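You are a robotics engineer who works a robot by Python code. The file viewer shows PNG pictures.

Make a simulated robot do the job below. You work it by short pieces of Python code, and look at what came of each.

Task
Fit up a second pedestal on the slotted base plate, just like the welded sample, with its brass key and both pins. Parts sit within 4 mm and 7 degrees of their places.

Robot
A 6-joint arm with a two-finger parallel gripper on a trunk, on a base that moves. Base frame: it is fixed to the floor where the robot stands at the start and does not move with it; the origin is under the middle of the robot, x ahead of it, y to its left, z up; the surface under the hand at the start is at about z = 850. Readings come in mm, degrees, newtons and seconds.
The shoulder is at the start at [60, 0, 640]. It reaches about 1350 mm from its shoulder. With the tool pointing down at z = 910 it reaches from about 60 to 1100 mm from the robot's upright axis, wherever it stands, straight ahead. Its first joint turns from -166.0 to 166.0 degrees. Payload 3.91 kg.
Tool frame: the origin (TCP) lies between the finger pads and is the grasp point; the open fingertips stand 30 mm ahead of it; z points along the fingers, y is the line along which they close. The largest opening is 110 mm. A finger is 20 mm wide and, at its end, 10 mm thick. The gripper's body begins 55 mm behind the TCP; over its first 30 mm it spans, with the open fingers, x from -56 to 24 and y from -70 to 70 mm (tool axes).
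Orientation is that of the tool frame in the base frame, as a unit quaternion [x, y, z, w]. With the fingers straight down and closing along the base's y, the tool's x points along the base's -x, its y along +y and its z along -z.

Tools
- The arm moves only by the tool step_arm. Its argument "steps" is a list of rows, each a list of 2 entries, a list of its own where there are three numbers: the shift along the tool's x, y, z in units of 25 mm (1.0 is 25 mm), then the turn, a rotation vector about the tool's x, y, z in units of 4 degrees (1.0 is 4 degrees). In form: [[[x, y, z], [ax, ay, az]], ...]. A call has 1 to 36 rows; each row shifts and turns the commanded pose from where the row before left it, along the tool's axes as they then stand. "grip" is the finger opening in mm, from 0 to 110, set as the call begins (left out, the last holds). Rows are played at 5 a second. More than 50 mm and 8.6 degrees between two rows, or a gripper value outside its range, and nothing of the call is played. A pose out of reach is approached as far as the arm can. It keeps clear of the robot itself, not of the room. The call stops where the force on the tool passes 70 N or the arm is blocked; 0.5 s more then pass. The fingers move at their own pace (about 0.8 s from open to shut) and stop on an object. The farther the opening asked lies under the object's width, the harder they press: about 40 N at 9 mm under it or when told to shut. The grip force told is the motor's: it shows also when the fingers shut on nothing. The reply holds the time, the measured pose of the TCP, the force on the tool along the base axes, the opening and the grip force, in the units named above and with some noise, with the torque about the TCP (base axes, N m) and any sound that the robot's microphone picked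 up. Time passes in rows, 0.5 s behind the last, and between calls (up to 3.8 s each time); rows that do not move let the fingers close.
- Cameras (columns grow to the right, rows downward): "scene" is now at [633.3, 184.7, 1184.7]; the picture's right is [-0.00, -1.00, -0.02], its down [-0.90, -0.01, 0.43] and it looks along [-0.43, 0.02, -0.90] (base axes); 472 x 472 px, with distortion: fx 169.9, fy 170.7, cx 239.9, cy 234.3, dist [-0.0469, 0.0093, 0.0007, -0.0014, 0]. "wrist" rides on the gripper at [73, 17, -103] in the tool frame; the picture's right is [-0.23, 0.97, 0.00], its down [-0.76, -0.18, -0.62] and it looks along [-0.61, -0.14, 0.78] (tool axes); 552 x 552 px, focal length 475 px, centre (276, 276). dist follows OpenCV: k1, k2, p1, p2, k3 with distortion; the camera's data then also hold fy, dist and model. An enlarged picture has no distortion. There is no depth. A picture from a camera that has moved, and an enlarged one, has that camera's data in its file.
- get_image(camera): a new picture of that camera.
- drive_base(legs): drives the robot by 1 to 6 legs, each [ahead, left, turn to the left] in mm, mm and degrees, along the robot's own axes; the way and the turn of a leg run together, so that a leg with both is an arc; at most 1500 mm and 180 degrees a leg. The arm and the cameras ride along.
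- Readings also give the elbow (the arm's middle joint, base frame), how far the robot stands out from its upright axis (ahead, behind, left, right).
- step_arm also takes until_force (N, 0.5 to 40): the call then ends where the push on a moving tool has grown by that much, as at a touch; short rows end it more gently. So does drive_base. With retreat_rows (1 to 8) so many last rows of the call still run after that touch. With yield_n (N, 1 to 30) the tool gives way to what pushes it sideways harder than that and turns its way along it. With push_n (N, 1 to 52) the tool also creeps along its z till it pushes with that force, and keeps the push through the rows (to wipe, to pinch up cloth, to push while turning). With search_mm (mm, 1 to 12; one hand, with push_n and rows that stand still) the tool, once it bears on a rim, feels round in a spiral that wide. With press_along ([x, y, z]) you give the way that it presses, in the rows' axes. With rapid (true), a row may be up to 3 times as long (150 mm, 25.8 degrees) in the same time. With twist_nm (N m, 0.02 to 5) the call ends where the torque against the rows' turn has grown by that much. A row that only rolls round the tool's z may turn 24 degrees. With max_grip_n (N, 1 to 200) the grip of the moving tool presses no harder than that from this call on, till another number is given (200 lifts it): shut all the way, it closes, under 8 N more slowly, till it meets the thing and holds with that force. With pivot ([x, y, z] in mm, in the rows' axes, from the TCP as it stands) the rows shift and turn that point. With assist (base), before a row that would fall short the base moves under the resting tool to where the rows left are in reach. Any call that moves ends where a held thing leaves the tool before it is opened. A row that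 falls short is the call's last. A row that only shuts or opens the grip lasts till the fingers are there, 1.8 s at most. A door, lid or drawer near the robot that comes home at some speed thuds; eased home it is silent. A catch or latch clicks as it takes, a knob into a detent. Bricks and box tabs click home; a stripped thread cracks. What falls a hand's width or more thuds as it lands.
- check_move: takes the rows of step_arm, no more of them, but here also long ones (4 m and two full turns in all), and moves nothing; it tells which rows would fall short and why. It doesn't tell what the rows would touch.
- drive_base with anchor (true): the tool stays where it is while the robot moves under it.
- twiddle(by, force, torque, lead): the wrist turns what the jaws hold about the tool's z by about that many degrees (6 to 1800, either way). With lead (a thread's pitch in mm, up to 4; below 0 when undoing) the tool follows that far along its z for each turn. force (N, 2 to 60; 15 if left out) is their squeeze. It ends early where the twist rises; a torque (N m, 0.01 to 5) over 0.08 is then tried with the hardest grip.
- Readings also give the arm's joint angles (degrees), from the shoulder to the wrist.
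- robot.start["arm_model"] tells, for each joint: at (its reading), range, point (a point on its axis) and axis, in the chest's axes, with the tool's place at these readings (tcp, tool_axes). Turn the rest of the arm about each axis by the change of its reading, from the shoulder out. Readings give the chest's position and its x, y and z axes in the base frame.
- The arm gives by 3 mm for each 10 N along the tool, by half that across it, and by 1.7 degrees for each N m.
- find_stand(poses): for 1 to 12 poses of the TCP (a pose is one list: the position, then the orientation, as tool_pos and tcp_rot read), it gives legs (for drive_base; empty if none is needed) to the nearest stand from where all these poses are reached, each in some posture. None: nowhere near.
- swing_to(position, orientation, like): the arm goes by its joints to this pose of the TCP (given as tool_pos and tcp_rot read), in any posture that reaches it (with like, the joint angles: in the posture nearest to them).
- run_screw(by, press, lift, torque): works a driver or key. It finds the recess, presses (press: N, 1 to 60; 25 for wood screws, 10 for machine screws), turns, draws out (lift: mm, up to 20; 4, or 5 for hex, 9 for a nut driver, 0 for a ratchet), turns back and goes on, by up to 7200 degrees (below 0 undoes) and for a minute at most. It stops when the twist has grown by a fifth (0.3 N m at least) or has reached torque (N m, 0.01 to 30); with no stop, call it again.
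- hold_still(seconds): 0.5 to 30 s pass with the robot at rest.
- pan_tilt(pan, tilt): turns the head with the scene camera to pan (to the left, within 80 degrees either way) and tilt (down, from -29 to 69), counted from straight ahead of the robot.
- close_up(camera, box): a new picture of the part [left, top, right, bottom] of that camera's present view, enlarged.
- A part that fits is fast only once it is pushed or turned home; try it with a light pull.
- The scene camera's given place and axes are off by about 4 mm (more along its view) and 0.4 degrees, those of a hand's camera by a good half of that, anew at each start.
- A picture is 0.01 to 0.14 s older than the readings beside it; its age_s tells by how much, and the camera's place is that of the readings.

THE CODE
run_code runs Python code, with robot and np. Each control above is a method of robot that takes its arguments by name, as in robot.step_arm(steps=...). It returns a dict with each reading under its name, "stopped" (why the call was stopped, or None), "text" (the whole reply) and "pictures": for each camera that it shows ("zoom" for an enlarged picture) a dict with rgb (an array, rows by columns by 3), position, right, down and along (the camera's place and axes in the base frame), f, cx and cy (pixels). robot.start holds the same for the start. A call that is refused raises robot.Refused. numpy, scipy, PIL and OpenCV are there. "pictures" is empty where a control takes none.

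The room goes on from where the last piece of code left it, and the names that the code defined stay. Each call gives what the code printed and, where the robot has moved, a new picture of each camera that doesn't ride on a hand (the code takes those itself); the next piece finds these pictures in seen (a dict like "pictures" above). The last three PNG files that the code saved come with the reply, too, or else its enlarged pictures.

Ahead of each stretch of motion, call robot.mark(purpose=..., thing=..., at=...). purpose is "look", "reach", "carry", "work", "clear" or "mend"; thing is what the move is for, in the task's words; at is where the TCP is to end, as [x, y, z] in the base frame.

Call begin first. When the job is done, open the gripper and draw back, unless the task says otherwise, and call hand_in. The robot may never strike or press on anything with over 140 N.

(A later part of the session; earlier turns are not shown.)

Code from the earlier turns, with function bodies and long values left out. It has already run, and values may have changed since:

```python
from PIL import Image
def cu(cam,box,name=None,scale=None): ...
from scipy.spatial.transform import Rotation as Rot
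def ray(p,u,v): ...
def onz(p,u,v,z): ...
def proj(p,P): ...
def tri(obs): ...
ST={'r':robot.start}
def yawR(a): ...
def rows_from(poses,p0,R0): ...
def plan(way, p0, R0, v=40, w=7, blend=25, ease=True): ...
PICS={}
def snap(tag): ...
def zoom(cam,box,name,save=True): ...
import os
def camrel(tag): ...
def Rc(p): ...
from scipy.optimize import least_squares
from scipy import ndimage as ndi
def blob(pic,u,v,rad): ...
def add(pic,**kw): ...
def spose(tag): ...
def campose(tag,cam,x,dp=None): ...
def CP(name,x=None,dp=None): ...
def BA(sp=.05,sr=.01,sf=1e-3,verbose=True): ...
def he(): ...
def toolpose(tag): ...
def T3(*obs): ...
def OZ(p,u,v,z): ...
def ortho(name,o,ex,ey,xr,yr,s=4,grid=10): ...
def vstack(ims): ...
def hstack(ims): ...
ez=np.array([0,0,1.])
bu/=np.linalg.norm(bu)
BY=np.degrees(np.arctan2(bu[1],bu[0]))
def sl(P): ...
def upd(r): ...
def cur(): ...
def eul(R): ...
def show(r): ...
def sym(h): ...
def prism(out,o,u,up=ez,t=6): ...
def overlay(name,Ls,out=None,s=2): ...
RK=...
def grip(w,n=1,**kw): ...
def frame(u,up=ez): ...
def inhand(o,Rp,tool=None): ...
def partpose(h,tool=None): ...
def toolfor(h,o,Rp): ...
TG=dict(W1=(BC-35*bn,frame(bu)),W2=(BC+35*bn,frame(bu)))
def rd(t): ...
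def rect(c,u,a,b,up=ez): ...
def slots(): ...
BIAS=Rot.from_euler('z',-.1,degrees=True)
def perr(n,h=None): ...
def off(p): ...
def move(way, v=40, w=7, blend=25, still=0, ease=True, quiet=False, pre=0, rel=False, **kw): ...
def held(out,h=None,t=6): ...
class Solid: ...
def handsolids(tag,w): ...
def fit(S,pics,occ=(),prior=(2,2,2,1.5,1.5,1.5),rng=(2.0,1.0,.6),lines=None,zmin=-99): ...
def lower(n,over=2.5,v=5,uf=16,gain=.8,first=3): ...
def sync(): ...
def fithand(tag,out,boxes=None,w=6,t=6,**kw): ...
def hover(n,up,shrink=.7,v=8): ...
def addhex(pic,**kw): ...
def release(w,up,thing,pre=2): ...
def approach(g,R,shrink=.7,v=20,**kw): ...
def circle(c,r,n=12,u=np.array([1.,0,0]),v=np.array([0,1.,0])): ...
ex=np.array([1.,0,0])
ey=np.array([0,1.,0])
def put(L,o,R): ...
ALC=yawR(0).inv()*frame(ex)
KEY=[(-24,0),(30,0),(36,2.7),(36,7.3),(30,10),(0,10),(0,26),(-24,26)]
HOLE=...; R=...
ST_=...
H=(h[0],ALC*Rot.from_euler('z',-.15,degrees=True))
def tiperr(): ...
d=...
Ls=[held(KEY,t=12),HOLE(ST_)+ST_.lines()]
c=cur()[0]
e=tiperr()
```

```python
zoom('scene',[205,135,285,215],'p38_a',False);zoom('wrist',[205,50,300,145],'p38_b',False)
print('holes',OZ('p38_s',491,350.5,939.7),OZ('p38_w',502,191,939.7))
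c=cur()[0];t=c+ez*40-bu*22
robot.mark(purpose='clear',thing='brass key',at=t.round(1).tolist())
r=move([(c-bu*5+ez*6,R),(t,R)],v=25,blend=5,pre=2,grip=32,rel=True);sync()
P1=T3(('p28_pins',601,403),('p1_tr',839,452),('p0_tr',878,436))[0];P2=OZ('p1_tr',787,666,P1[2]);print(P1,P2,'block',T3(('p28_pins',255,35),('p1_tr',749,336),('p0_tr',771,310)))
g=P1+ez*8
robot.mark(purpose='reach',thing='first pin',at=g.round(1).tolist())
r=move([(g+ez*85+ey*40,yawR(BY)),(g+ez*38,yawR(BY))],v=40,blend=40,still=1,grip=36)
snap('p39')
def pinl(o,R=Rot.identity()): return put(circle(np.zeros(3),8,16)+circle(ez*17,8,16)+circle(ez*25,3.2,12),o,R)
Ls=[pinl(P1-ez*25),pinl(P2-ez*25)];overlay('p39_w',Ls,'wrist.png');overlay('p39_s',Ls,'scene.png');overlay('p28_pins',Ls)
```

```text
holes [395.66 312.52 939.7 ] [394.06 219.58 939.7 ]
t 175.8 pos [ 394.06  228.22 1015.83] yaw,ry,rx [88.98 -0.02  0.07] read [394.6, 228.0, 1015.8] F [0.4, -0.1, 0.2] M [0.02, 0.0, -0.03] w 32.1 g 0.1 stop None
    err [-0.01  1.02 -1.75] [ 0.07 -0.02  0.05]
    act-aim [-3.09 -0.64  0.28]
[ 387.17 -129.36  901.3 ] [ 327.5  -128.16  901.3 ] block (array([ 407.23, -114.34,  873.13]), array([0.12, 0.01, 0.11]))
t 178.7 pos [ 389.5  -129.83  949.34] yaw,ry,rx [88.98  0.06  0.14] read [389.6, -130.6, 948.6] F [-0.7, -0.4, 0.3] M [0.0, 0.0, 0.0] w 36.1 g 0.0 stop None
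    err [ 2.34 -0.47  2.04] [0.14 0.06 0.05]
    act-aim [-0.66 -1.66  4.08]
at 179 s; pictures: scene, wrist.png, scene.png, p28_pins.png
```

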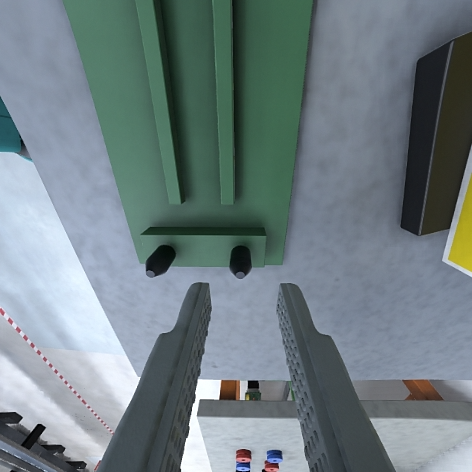

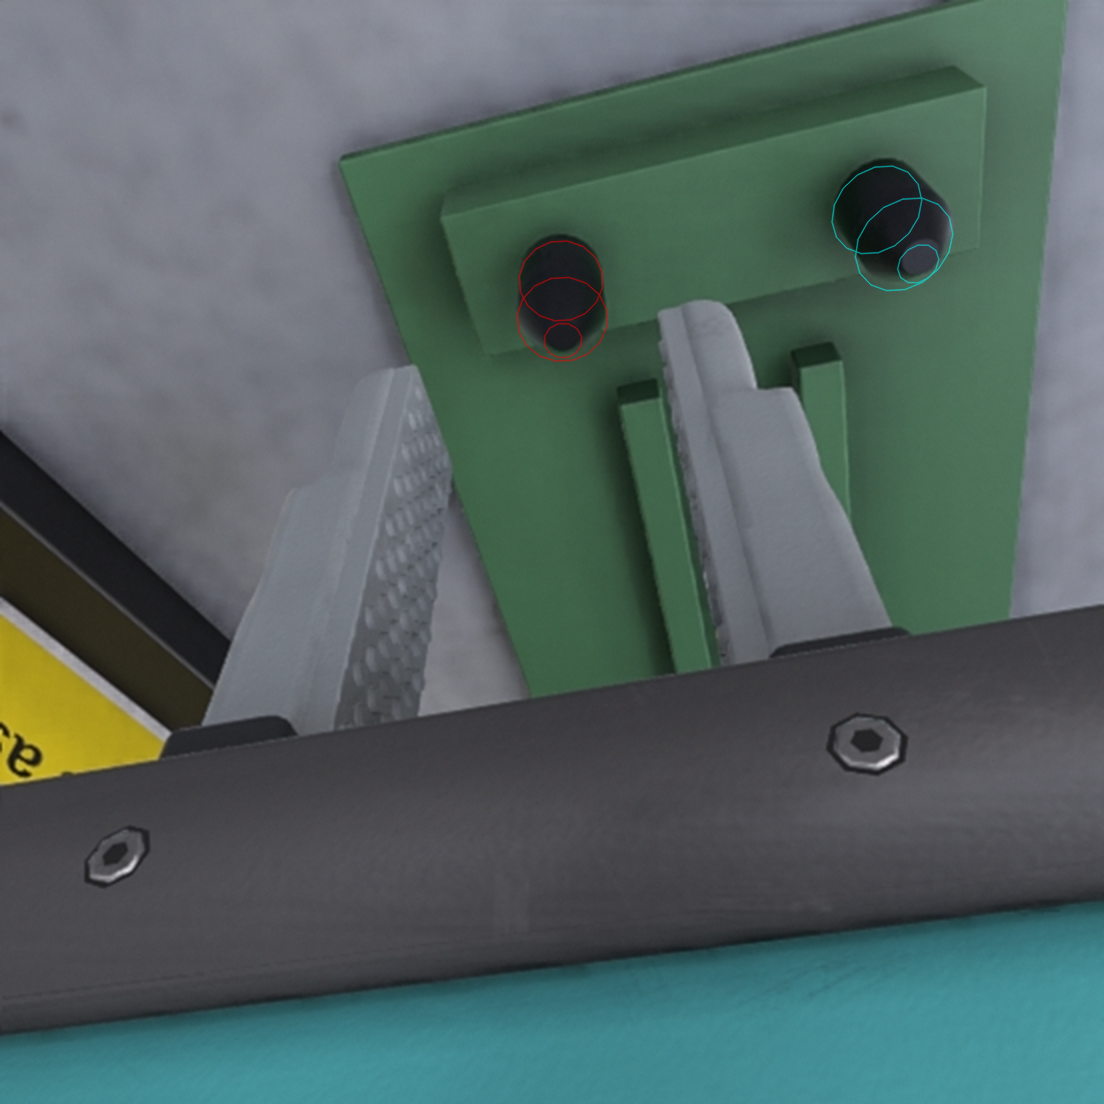

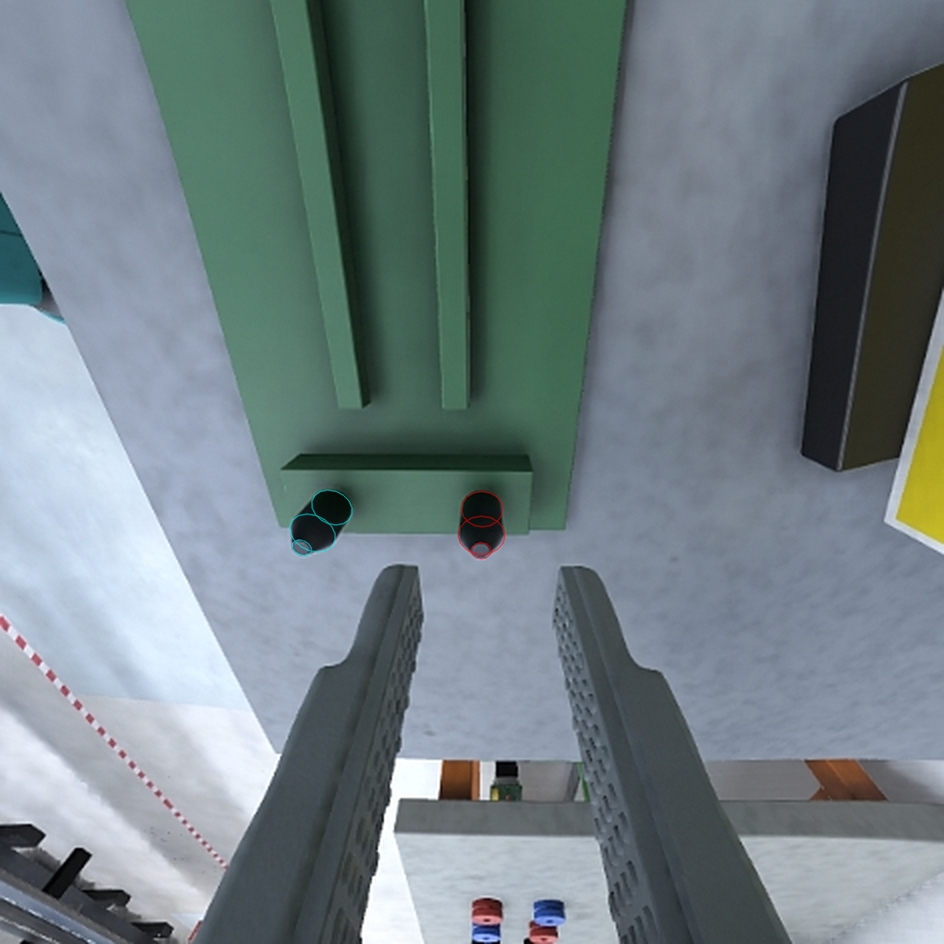

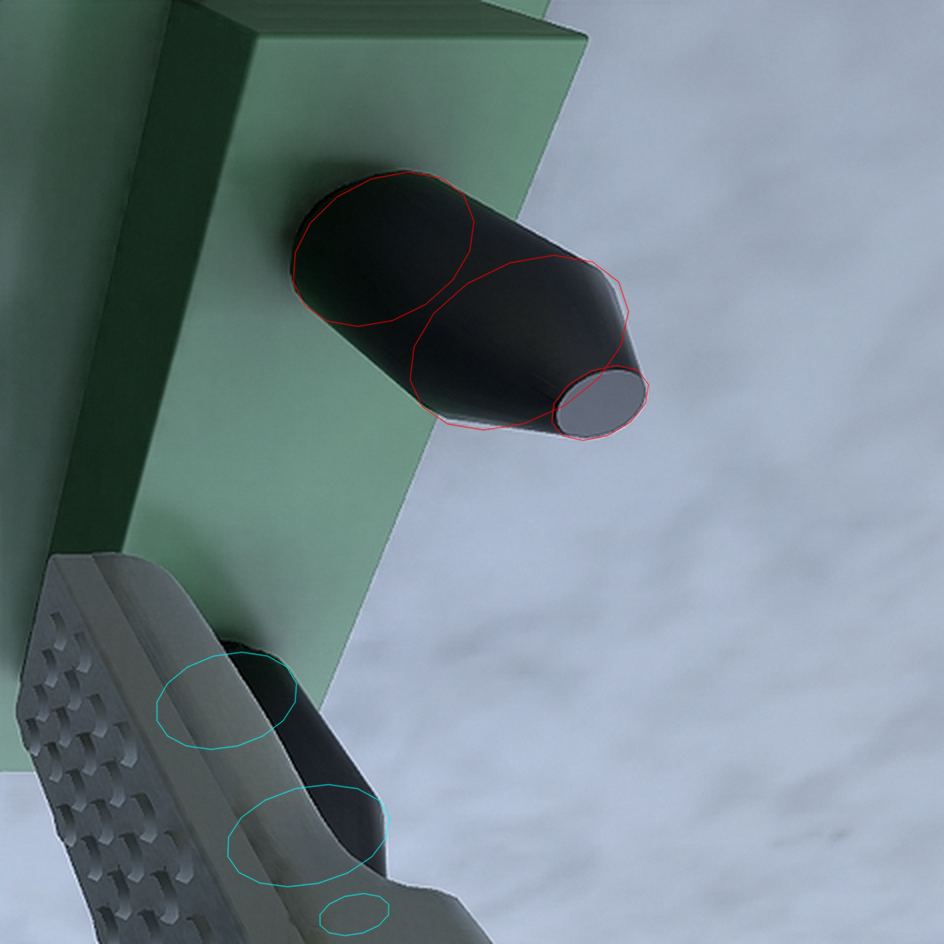

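```python
from scipy.spatial import ConvexHull
zoom('scene',[200,220,280,300],'p39_a',False);zoom('scene',[120,220,200,300],'p39_b',False);zoom('wrist',[235,100,327,192],'p39_c',False);zoom('wrist',[400,65,492,157],'p39_d',False)
ang=np.arange(48)*2*np.pi/48;CI=np.stack([np.cos(ang),np.sin(ang),0*ang],1)
def pinpts(x,shape):
    r,h1,h2,r2=shape;return x[:3]+Rot.from_rotvec([x[3],x[4],0],degrees=True).apply(np.r_[CI*r,CI*r+ez*h1,CI*r2+ez*h2])
def fitpin(x0,pics,shape=(8,16,26,3),free=False,occ=()):
    z=np.r_[x0,shape];z0=z.copy();Q=[CP(n) for n in pics];G=[ndi.gaussian_filter(np.sqrt(q['rgb'].astype(float)),(.8,.8,0)) for q in Q]
    for rg in(1.5,.8,.5):
        dat=[]
        for q,g in zip(Q,G):
            P=pinpts(z[:5],z[5:]);uv=proj(q,P);vs=ConvexHull(uv).vertices;I=[]
            for a,b in zip(vs,np.roll(vs,-1)):
                n=max(1,int(np.linalg.norm(P[a]-P[b])));I+=[(a,b,(j+.5)/n) for j in range(n)]
            a,b,s_=map(np.array,zip(*I));Pm=P[a]*(1-s_[:,None])+P[b]*s_[:,None];m=proj(q,Pm);tg=uv[b]-uv[a];tg/=np.linalg.norm(tg,axis=1)[:,None];nr=tg[:,::-1]*[1,-1]
            ppm=q['f']/((z[:3]-q['position'])@q['along']);s=np.linspace(-1,1,41)[None]*max(rg*ppm,1.5)+0*m[:,:1]
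            smp=lambda ds:np.stack([ndi.map_coordinates(g[...,c],[m[:,1,None]+(s+ds)*nr[:,1,None]-.5,m[:,0,None]+(s+ds)*nr[:,0,None]-.5],order=1,mode='nearest') for c in range(3)],-1)
            gr=np.linalg.norm(smp(.7)-smp(-.7),axis=-1);i=gr.argmax(1);k_=np.arange(len(i));ok=(i>0)&(i<40)&(gr[k_,i]>.6)
            for o in occ: ok&=~o.blocks(q['position'],Pm)
            dat.append((q,a[ok],b[ok],s_[ok,None],(m+s[k_,i][:,None]*nr)[ok],nr[ok],np.hypot(.5,.15*ppm)))
        def f(z):
            P=pinpts(z[:5],z[5:]);return np.concatenate([((proj(q,P[a]*(1-s)+P[b]*s)-m)*n).sum(1)/sg for q,a,b,s,m,n,sg in dat if len(a)]+[(z-z0)/np.r_[2,2,2,3,3,[2 if free else .001]*4]])
        o=least_squares(f,z,loss='soft_l1');z=o.x
    print('    pin',z,'n',len(o.fun),'med',np.median(np.abs(o.fun)).round(2));return z
z1=fitpin(np.r_[P1-ez*26,0,0],['p39_a','p39_c','p28_pins','p1_wtr','p1_tr2'],free=True)
z2=fitpin(np.r_[P2-ez*26,0,0],['p39_b','p39_d','p1_tr2'],shape=z1[5:])
hstack([Image.fromarray(PICS[n]['rgb']) for n in['p39_a','p39_b']]).save('a.png')
```

```text
pin [ 386.95 -129.88  874.74   -0.76    0.06    7.99   17.16   26.4     3.07] n 424 med 0.65
    pin [ 326.66 -128.8   874.2     0.14    0.05    7.99   17.16   26.4     3.07] n 301 med 0.46
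at 179 s; pictures: a.png
```

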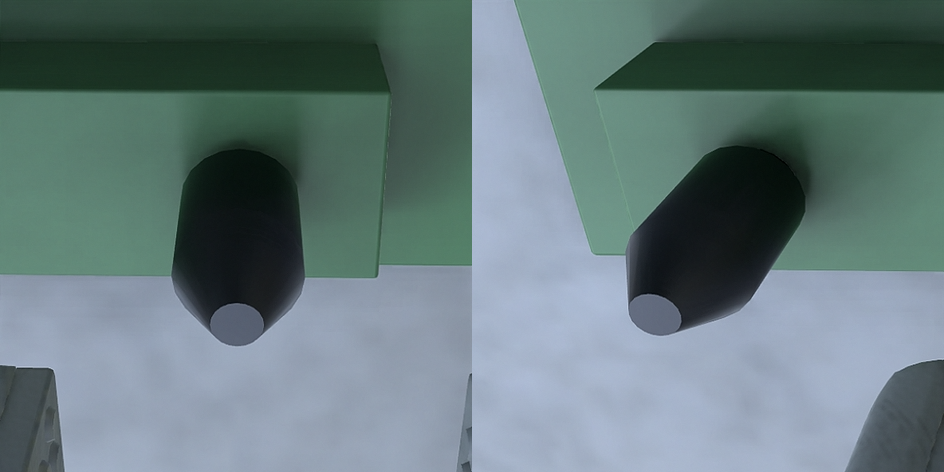

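```python
PS=tuple(z1[5:]);RK['P1']=np.array([386.95,-129.8,874.6]);RK['P2']=np.array([326.7,-128.8,874.5])
TG['P1']=(np.array([395.55,312.35,939.7]),frame(bu));TG['P2']=(np.array([393.9,219.7,939.7]),frame(bu))
g=RK['P1']+ez*33
e=approach(g,yawR(BY),shrink=1.1)
if abs(e[0])<3 and abs(e[1])<1.5:
    r=grip(0)
    H=inhand(RK['P1'],frame(bu));print(H[0]);H=(H[0]*[1,0,1],ALC)
    p,R=toolfor(H,*TG['P1']);p0,R0=cur();print(p,eul(R));sync()
    robot.mark(purpose='carry',thing='first pin',at=p.round(1).tolist())
    a=p0+(p-p0)*.62;a[2]=1072;b=p+bu*6;b[2]=1072
    r=move([(p0+ez*60,R),(a,R),(b,R),(p+ez*30,R)],v=34,blend=25,still=2);perr('P1')
    snap('p40');zoom('scene',[200,245,290,335],'p40_a',False);zoom('wrist',[205,130,345,270],'p40_b',False)
    z=fitpin(np.r_[partpose(H)[0],0,0],['p40_a','p40_b'],PS,occ=handsolids('p40',16))
    Ls=[pinl(z[:3])+circle(z[:3]-ez*20,5),circle(TG['P1'][0],5.5)];overlay('p40_a',Ls);overlay('p40_b',Ls);os.remove('wrist.png')
```

```text
t 180.0 pos [ 387.6  -130.    906.27] yaw,ry,rx [88.97  0.04  0.04] read [388.5, -129.6, 905.8] F [-0.7, -0.1, 0.4] M [0.01, -0.02, -0.01] w 36.1 g 0.0 stop None
    err [-0.45 -0.19 -1.33] [0.04 0.04 0.04]
    act-aim [-1.11 -1.85  2.76]
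    off in tool axes [ 0.19 -0.66  1.33]
t 180.5 pos [ 387.56 -130.    906.17] yaw,ry,rx [88.97  0.1   0.04] read [388.4, -129.7, 905.7] F [0.12, -0.04, -0.14] M [0.0, 0.03, 0.02] w 14.5 g 39.8 stop None
    err [-0.49 -0.19 -1.43] [0.04 0.1  0.04]
[-0.17  0.56 31.57]
[395.55 312.18 971.27] [88.93  0.   -0.  ]
t 185.0 pos [ 391.98  313.58 1000.31] yaw,ry,rx [88.97  0.08  0.  ] read [391.9, 313.5, 1000.2] F [0.13, 0.12, -0.92] M [0.0, 0.01, -0.02] w 14.4 g 39.9 stop None
    err [-3.56  1.4  -0.96] [0.   0.08 0.04]
    act-aim [-6.66  0.1   1.13]
    part off (along,across,up) [ 1.33  3.63 29.04] [ 0.08 -0.    0.04]
    pin [391.94 313.67 968.73   0.47  -0.15   7.99  17.16  26.4    3.07] n 82 med 0.4
at 185 s; pictures: scene, scene.png, p40_a.png, p40_b.png
```

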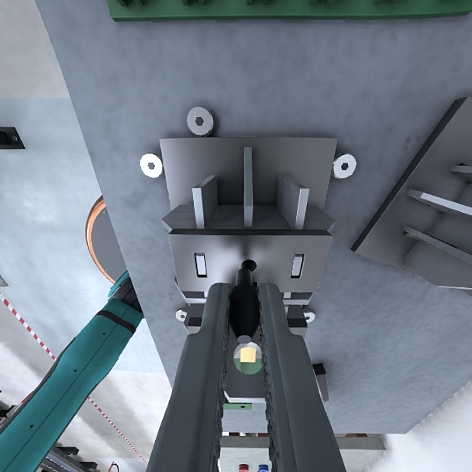

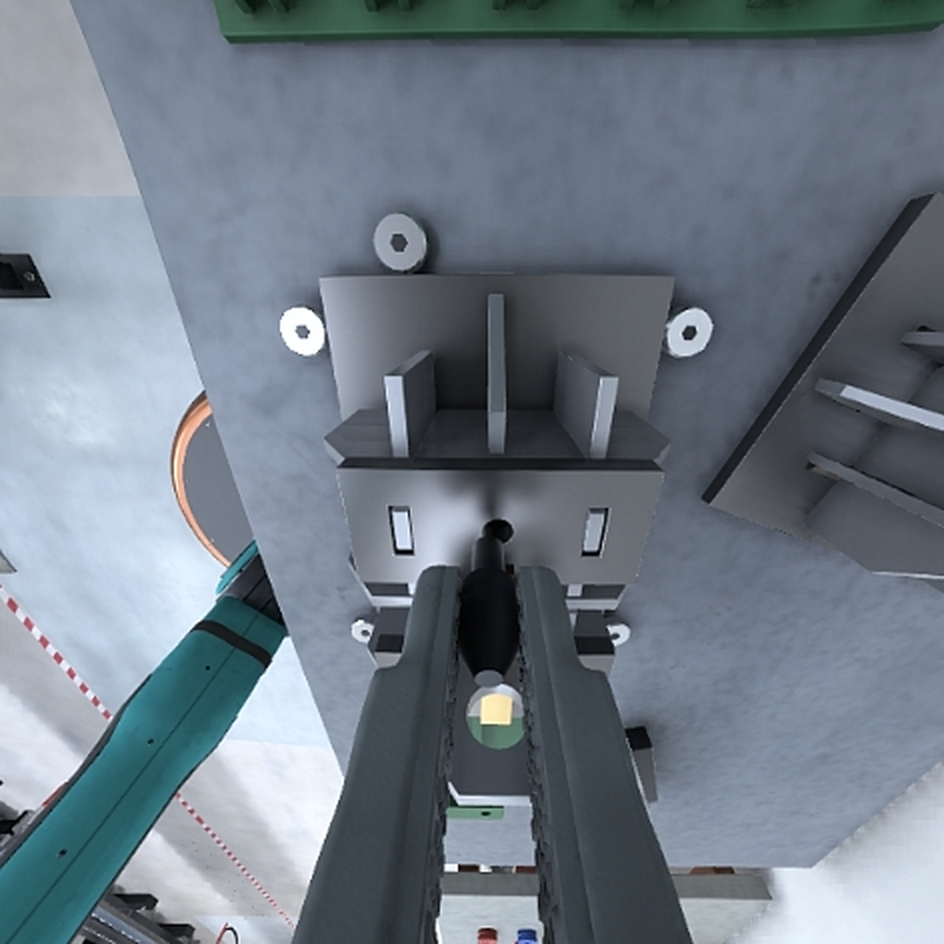

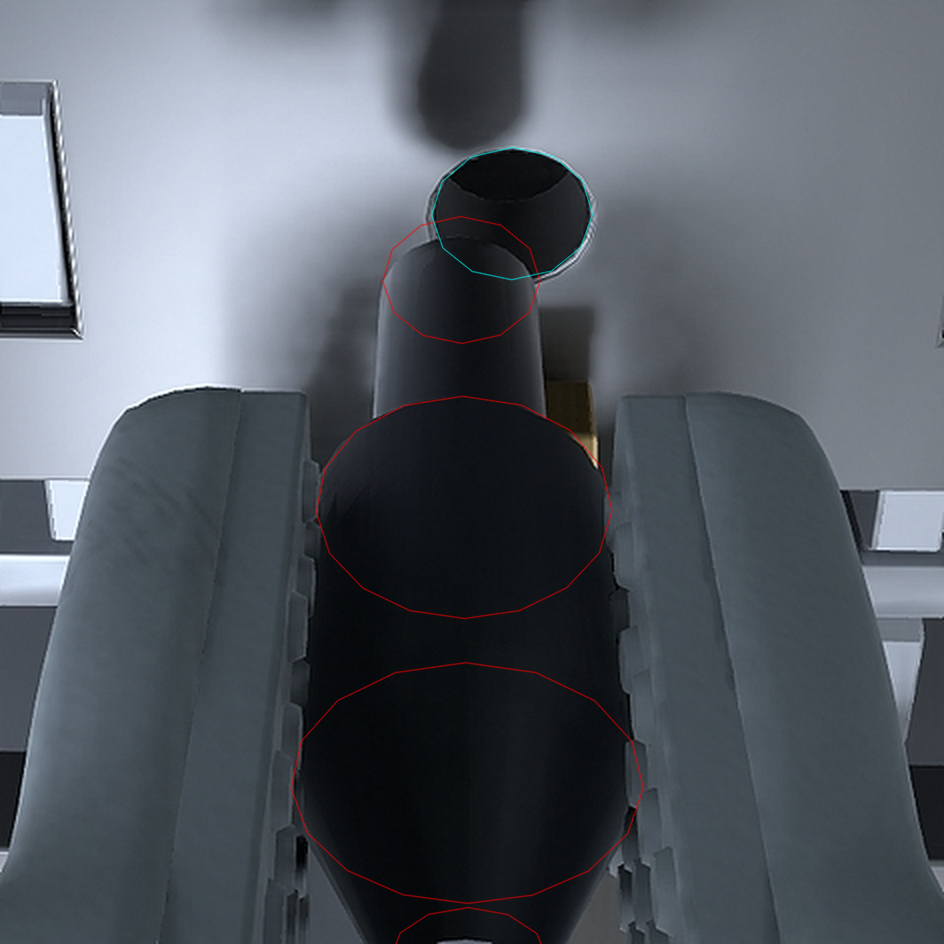

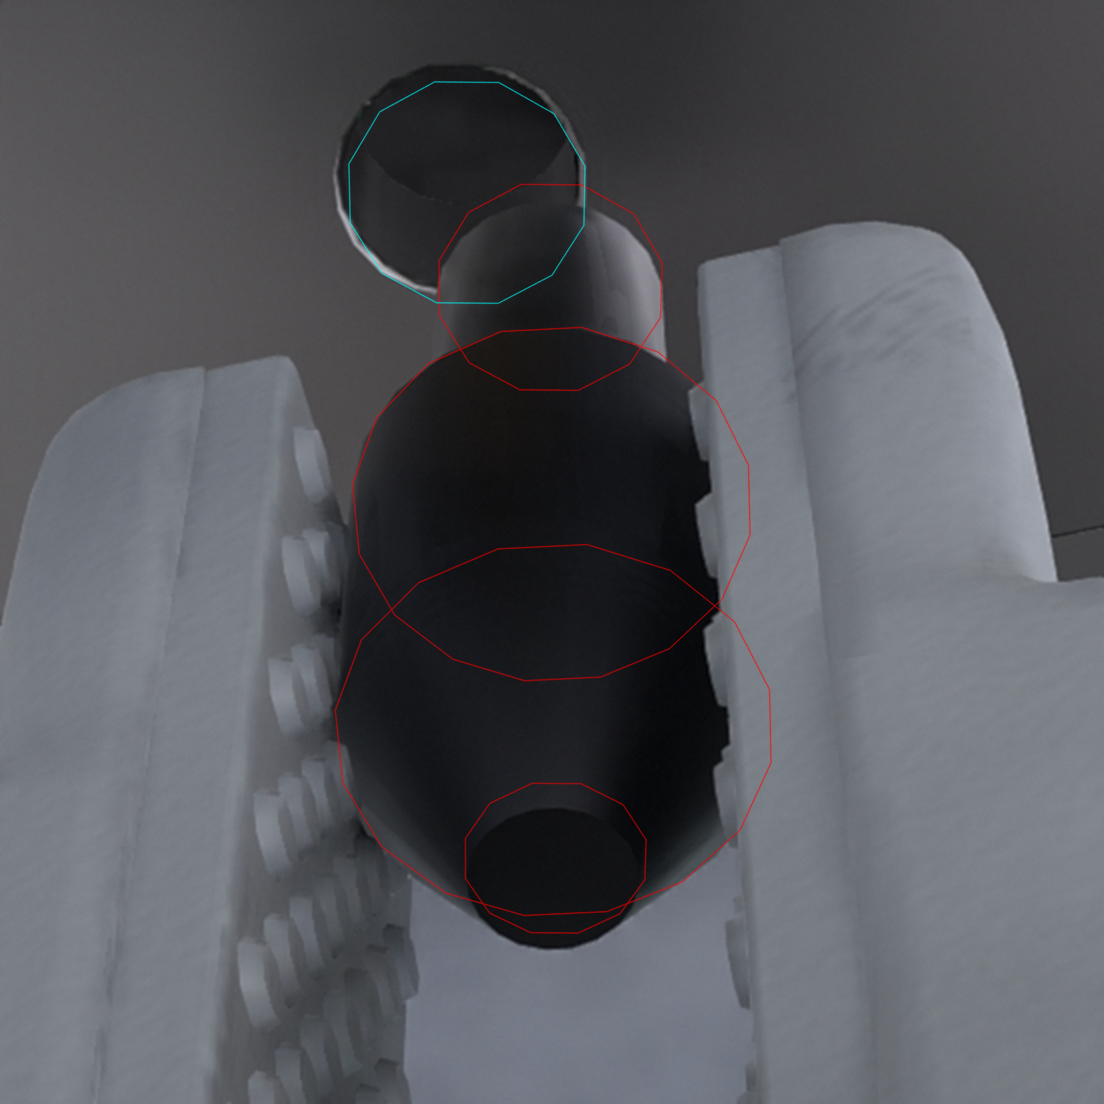

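```python
TG['P1']=(np.array([395.65,312.1,939.6]),frame(bu))
e=hover('P1',23,shrink=.9)
if np.linalg.norm(e[:2])<1.8: e=lower('P1',gain=.55,first=1.5,v=2.5,uf=10,over=2)
snap('p41')
```

```text
t 186.3 pos [396.16 311.37 995.12] yaw,ry,rx [88.96  0.1  -0.01] read [396.4, 311.3, 993.7] F [0.1, 0.0, -0.8] M [-0.02, 0.02, 0.0] w 14.4 g 40.2 stop None
    err [ 1.29 -0.92  0.95] [-0.01  0.1   0.03]
    act-aim [-5.37 -0.82  2.09]
    part off (along,across,up) [-0.55 -0.47 23.95] [0.1  0.01 0.03]
t 189.2 pos [396.21 312.33 971.21] yaw,ry,rx [88.98  0.21 -0.08] read [396.9, 311.8, 971.2] F [-2.6, -2.13, 3.86] M [-0.04, 0.11, 0.01] w 14.4 g 39.8 stop None
    err [0.31 0.65 2.04] [-0.08  0.21  0.05]
    act-aim [-5.06 -0.17  4.12]
    part off (along,across,up) [ 0.36 -0.44  0.04] [0.21 0.08 0.05]
at 189 s; pictures: scene, scene.png, wrist.png
```

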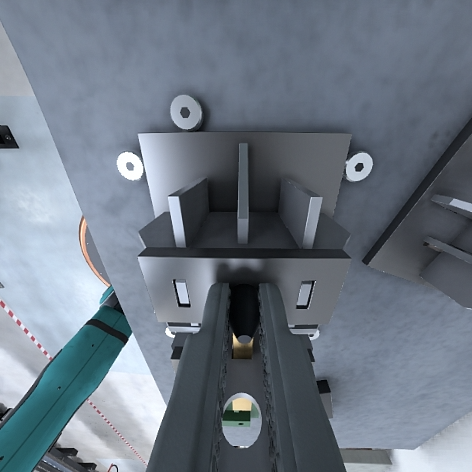

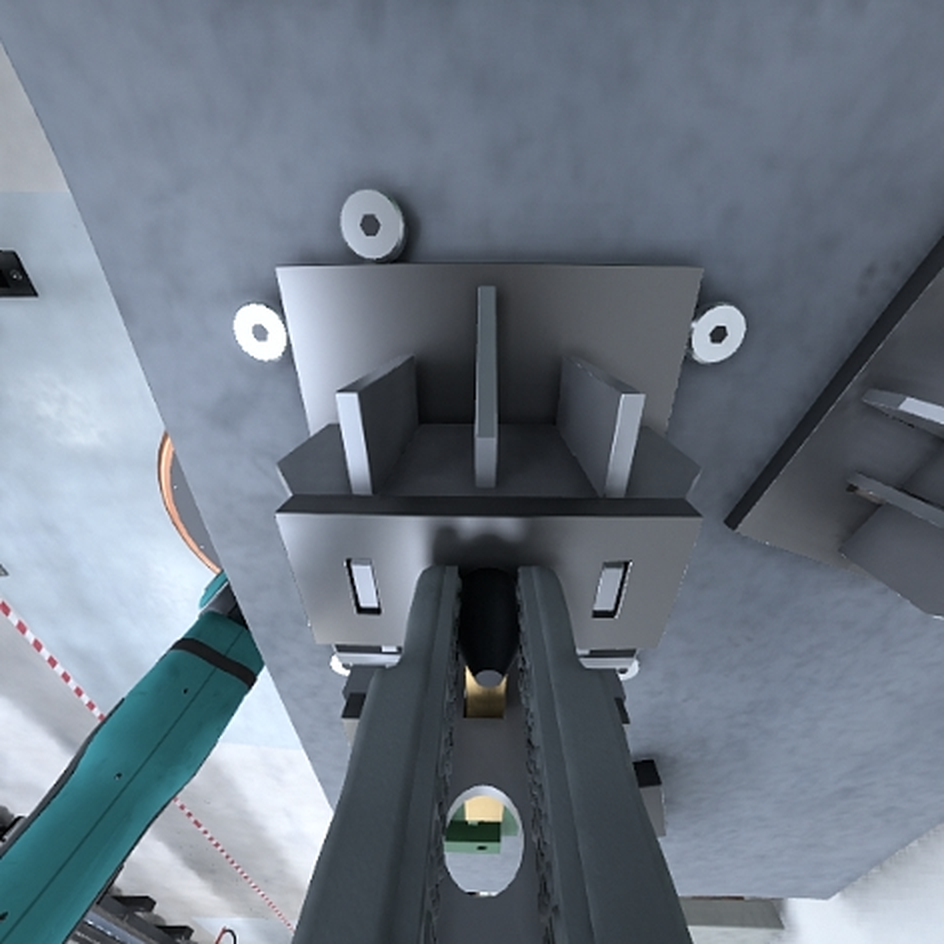

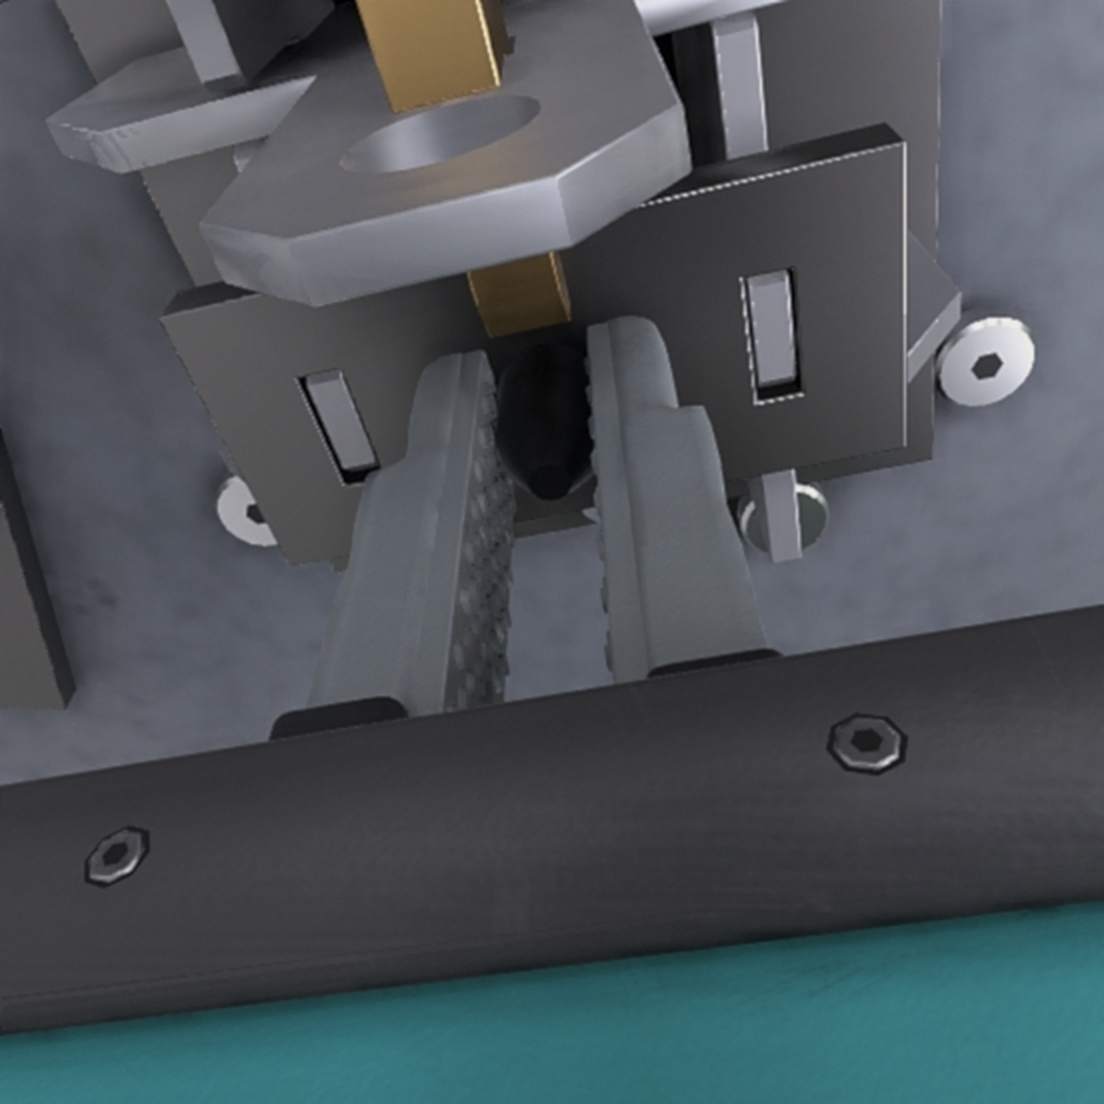

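```python
def release2(w,way,thing):
    c,Ra=cur()[0],ST['aimR'];robot.mark(purpose='clear',thing=thing,at=np.round(way[-1][0],1).tolist())
    poses=[(c+ez*1.2,Ra)]*2+plan([(a,BIAS*b) for a,b in way],c+ez*1.2,Ra,30,7,25)
    r=upd(robot.step_arm(steps=rows_from(poses,c,Ra),grip=w));ST['aimR']=poses[-1][1];ST['cmd']=way[-1];show(r);sync();return r
r=release2(34,[(cur()[0]+ez*82,R)],'first pin')
g=RK['P2']+ez*33.5
robot.mark(purpose='reach',thing='second pin',at=g.round(1).tolist())
c=cur()[0];m=c+(g-c)*.3;m[2]=1050
r=move([(m,R),(g+ez*65+ey*15,R),(g+ez*38,R)],v=40,blend=50,still=1)
e=approach(g,yawR(BY),shrink=1.1)
if abs(e[0])<3 and abs(e[1])<1.5:
    r=grip(0)
    H=inhand(RK['P2'],frame(bu));print(H[0]);H=(H[0]*[1,0,1],ALC)
    p,R=toolfor(H,*TG['P2']);p0,R0=cur();print(p,eul(R));sync()
    robot.mark(purpose='carry',thing='second pin',at=p.round(1).tolist())
    r=move([(p0+ez*70,R),(p+ez*58-bu*25+ex*1.5,R),(p+ez*30+ex*2,R)],v=34,blend=25,still=2);perr('P2')
    snap('p42');zoom('scene',[200,245,290,335],'p42_a',False);zoom('wrist',[205,130,345,270],'p42_b',False)
    z=fitpin(np.r_[partpose(H)[0],0,0],['p42_a','p42_b'],PS,occ=handsolids('p42',16)+[ST_])
    Ls=[pinl(z[:3])+circle(z[:3]-ez*17.5,5),circle(TG['P2'][0],5.5)];overlay('p42_a',Ls);overlay('p42_b',Ls);os.remove('wrist.png')
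```

```text
t 191.0 pos [ 397.08  312.23 1050.7 ] yaw,ry,rx [88.98  0.25 -0.07] read [397.6, 312.1, 1050.9] F [0.1, -0.3, 0.5] M [0.0, -0.02, 0.0] w 34.2 g 0.0 stop None
    err [ 0.87 -0.09 -2.51] [-0.07  0.25  0.05]
t 194.3 pos [ 325.86 -131.74  943.57] yaw,ry,rx [89.02 -0.11  0.12] read [325.7, -132.1, 943.1] F [-0.2, 0.5, -0.2] M [-0.05, -0.01, -0.01] w 34.2 g 0.0 stop None
    err [-0.84 -2.94 -2.43] [ 0.12 -0.11  0.09]
    act-aim [-3.84 -4.14 -0.39]
t 195.6 pos [ 327.48 -129.6   909.58] yaw,ry,rx [88.97 -0.07  0.03] read [328.1, -129.7, 910.0] F [0.5, 0.1, -0.1] M [-0.02, 0.0, -0.01] w 34.2 g 0.1 stop None
    err [1.08 0.26 1.58] [ 0.03 -0.07  0.04]
    act-aim [-2.75 -3.88  1.19]
    off in tool axes [ 0.79 -0.8  -1.58]
t 196.4 pos [ 328.02 -129.51  909.9 ] yaw,ry,rx [88.97  0.02  0.01] read [328.6, -129.3, 910.0] F [-0.16, 0.1, 0.21] M [0.06, 0.02, 0.01] w 14.7 g 40.0 stop None
    err [1.62 0.34 1.9 ] [0.01 0.02 0.04]
[-0.68  1.32 35.4 ]
[393.89 219.02 975.1 ] [88.93  0.   -0.  ]
t 199.9 pos [ 392.73  220.67 1005.62] yaw,ry,rx [88.95 -0.03 -0.01] read [393.7, 219.8, 1006.1] F [-0.04, 0.48, -0.47] M [-0.01, 0.0, -0.02] w 14.7 g 40.1 stop None
    err [-3.15  1.66  0.52] [-0.01 -0.03  0.02]
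    act-aim [-6.25  0.36  2.62]
    part off (along,across,up) [ 1.63  1.16 30.52] [-0.03  0.01  0.02]
    pin [392.49 221.24 970.18  -0.15   0.62   7.99  17.16  26.4    3.07] n 111 med 0.33
at 200 s; pictures: scene, scene.png, p42_a.png, p42_b.png
```

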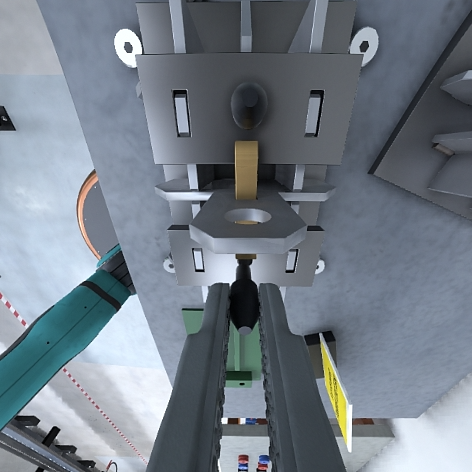

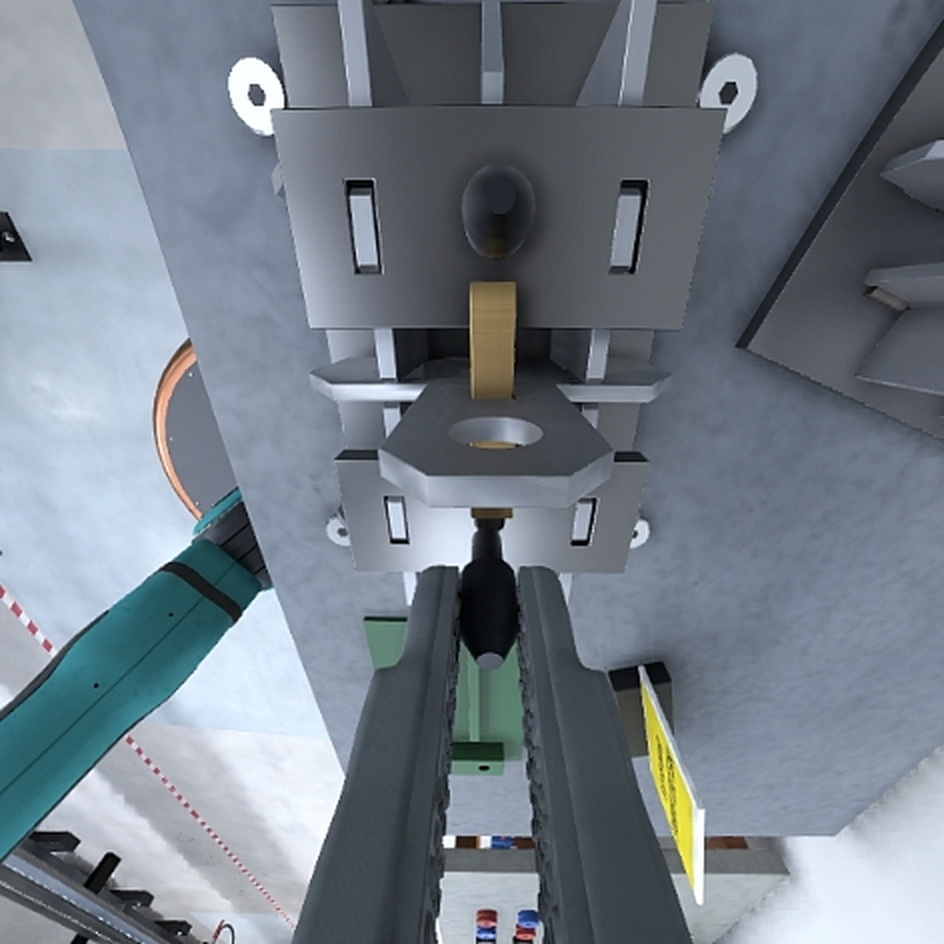

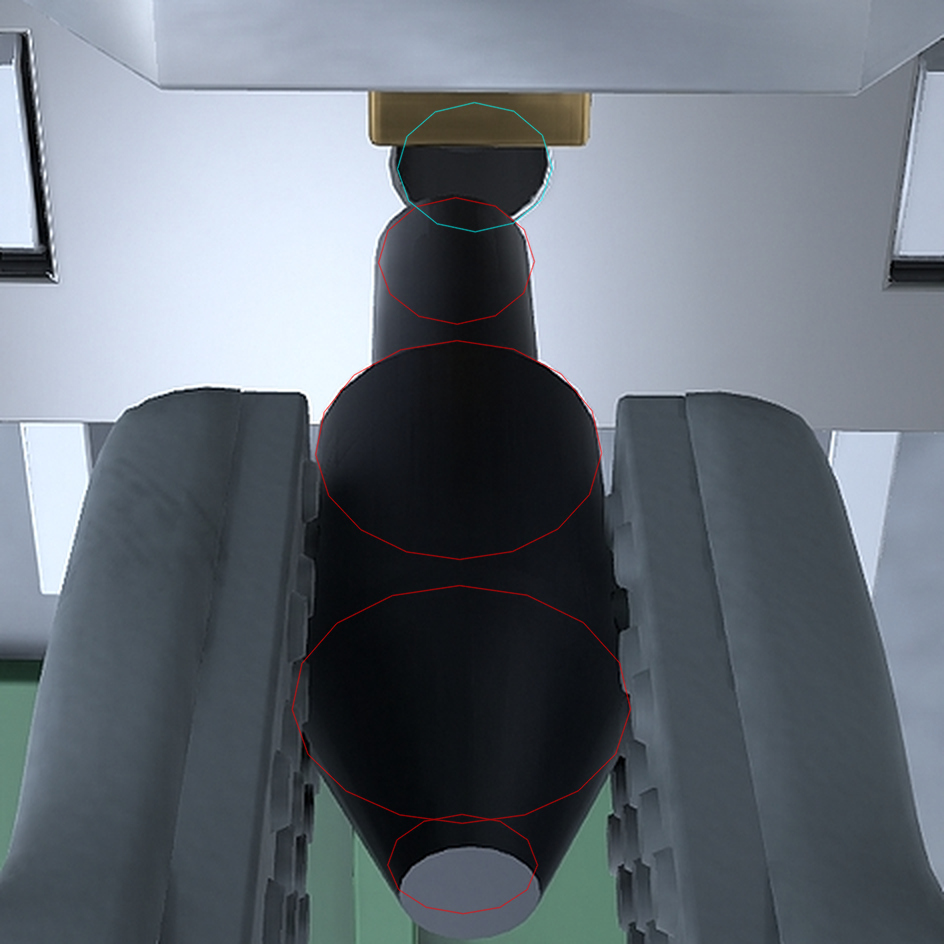

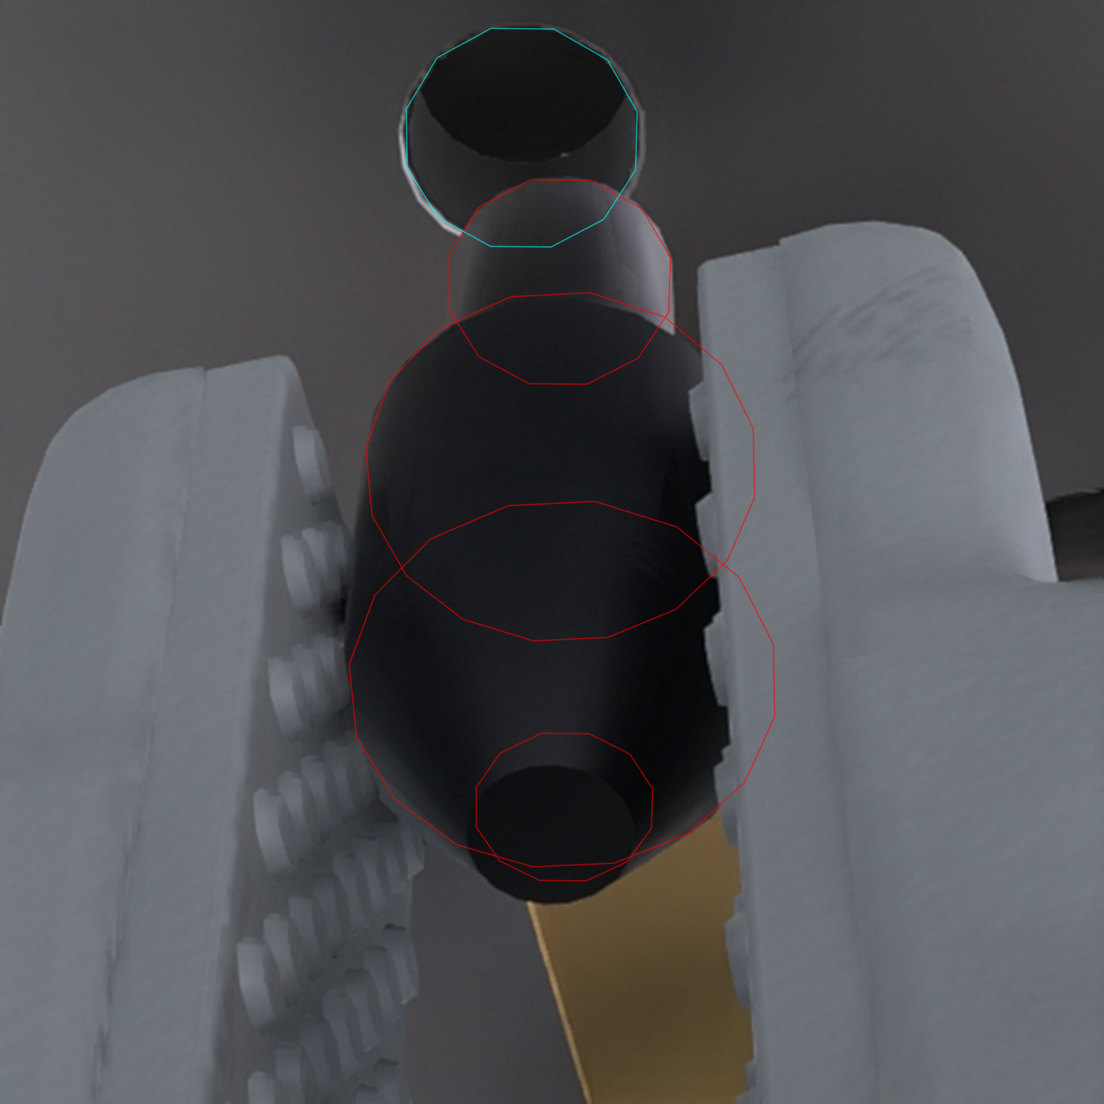

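```python
H=(inhand(z[:3]-[.2,0,0],frame(bu))[0],ALC);TG['P2']=(np.array([393.7,219.7,939.6]),frame(bu))
e=hover('P2',23,shrink=.9)
if np.linalg.norm(e[:2])<1.8: e=lower('P2',gain=.55,first=1.5,v=2.5,uf=10,over=2)
snap('p43')
```

```text
t 200.8 pos [394.76 219.29 999.4 ] yaw,ry,rx [88.98 -0.02  0.01] read [394.8, 218.9, 999.2] F [-0.8, 0.0, -0.6] M [-0.02, -0.01, -0.01] w 14.7 g 39.8 stop None
    err [ 1.22 -0.51  1.35] [ 0.01 -0.02  0.05]
    act-aim [-5.03 -0.15  3.97]
    part off (along,across,up) [ 0.18 -0.6  24.35] [-0.02 -0.01  0.05]
t 203.7 pos [394.46 219.06 974.85] yaw,ry,rx [88.96 -0.06 -0.03] read [395.8, 218.0, 975.3] F [-0.46, -1.05, 4.91] M [-0.06, 0.03, -0.06] w 14.7 g 40.0 stop None
    err [ 0.04 -0.14  1.81] [-0.03 -0.06  0.03]
    act-aim [-4.99 -0.29  5.78]
    part off (along,across,up) [-0.08 -0.34 -0.19] [-0.06  0.03  0.03]
at 204 s; pictures: scene, scene.png, wrist.png
```

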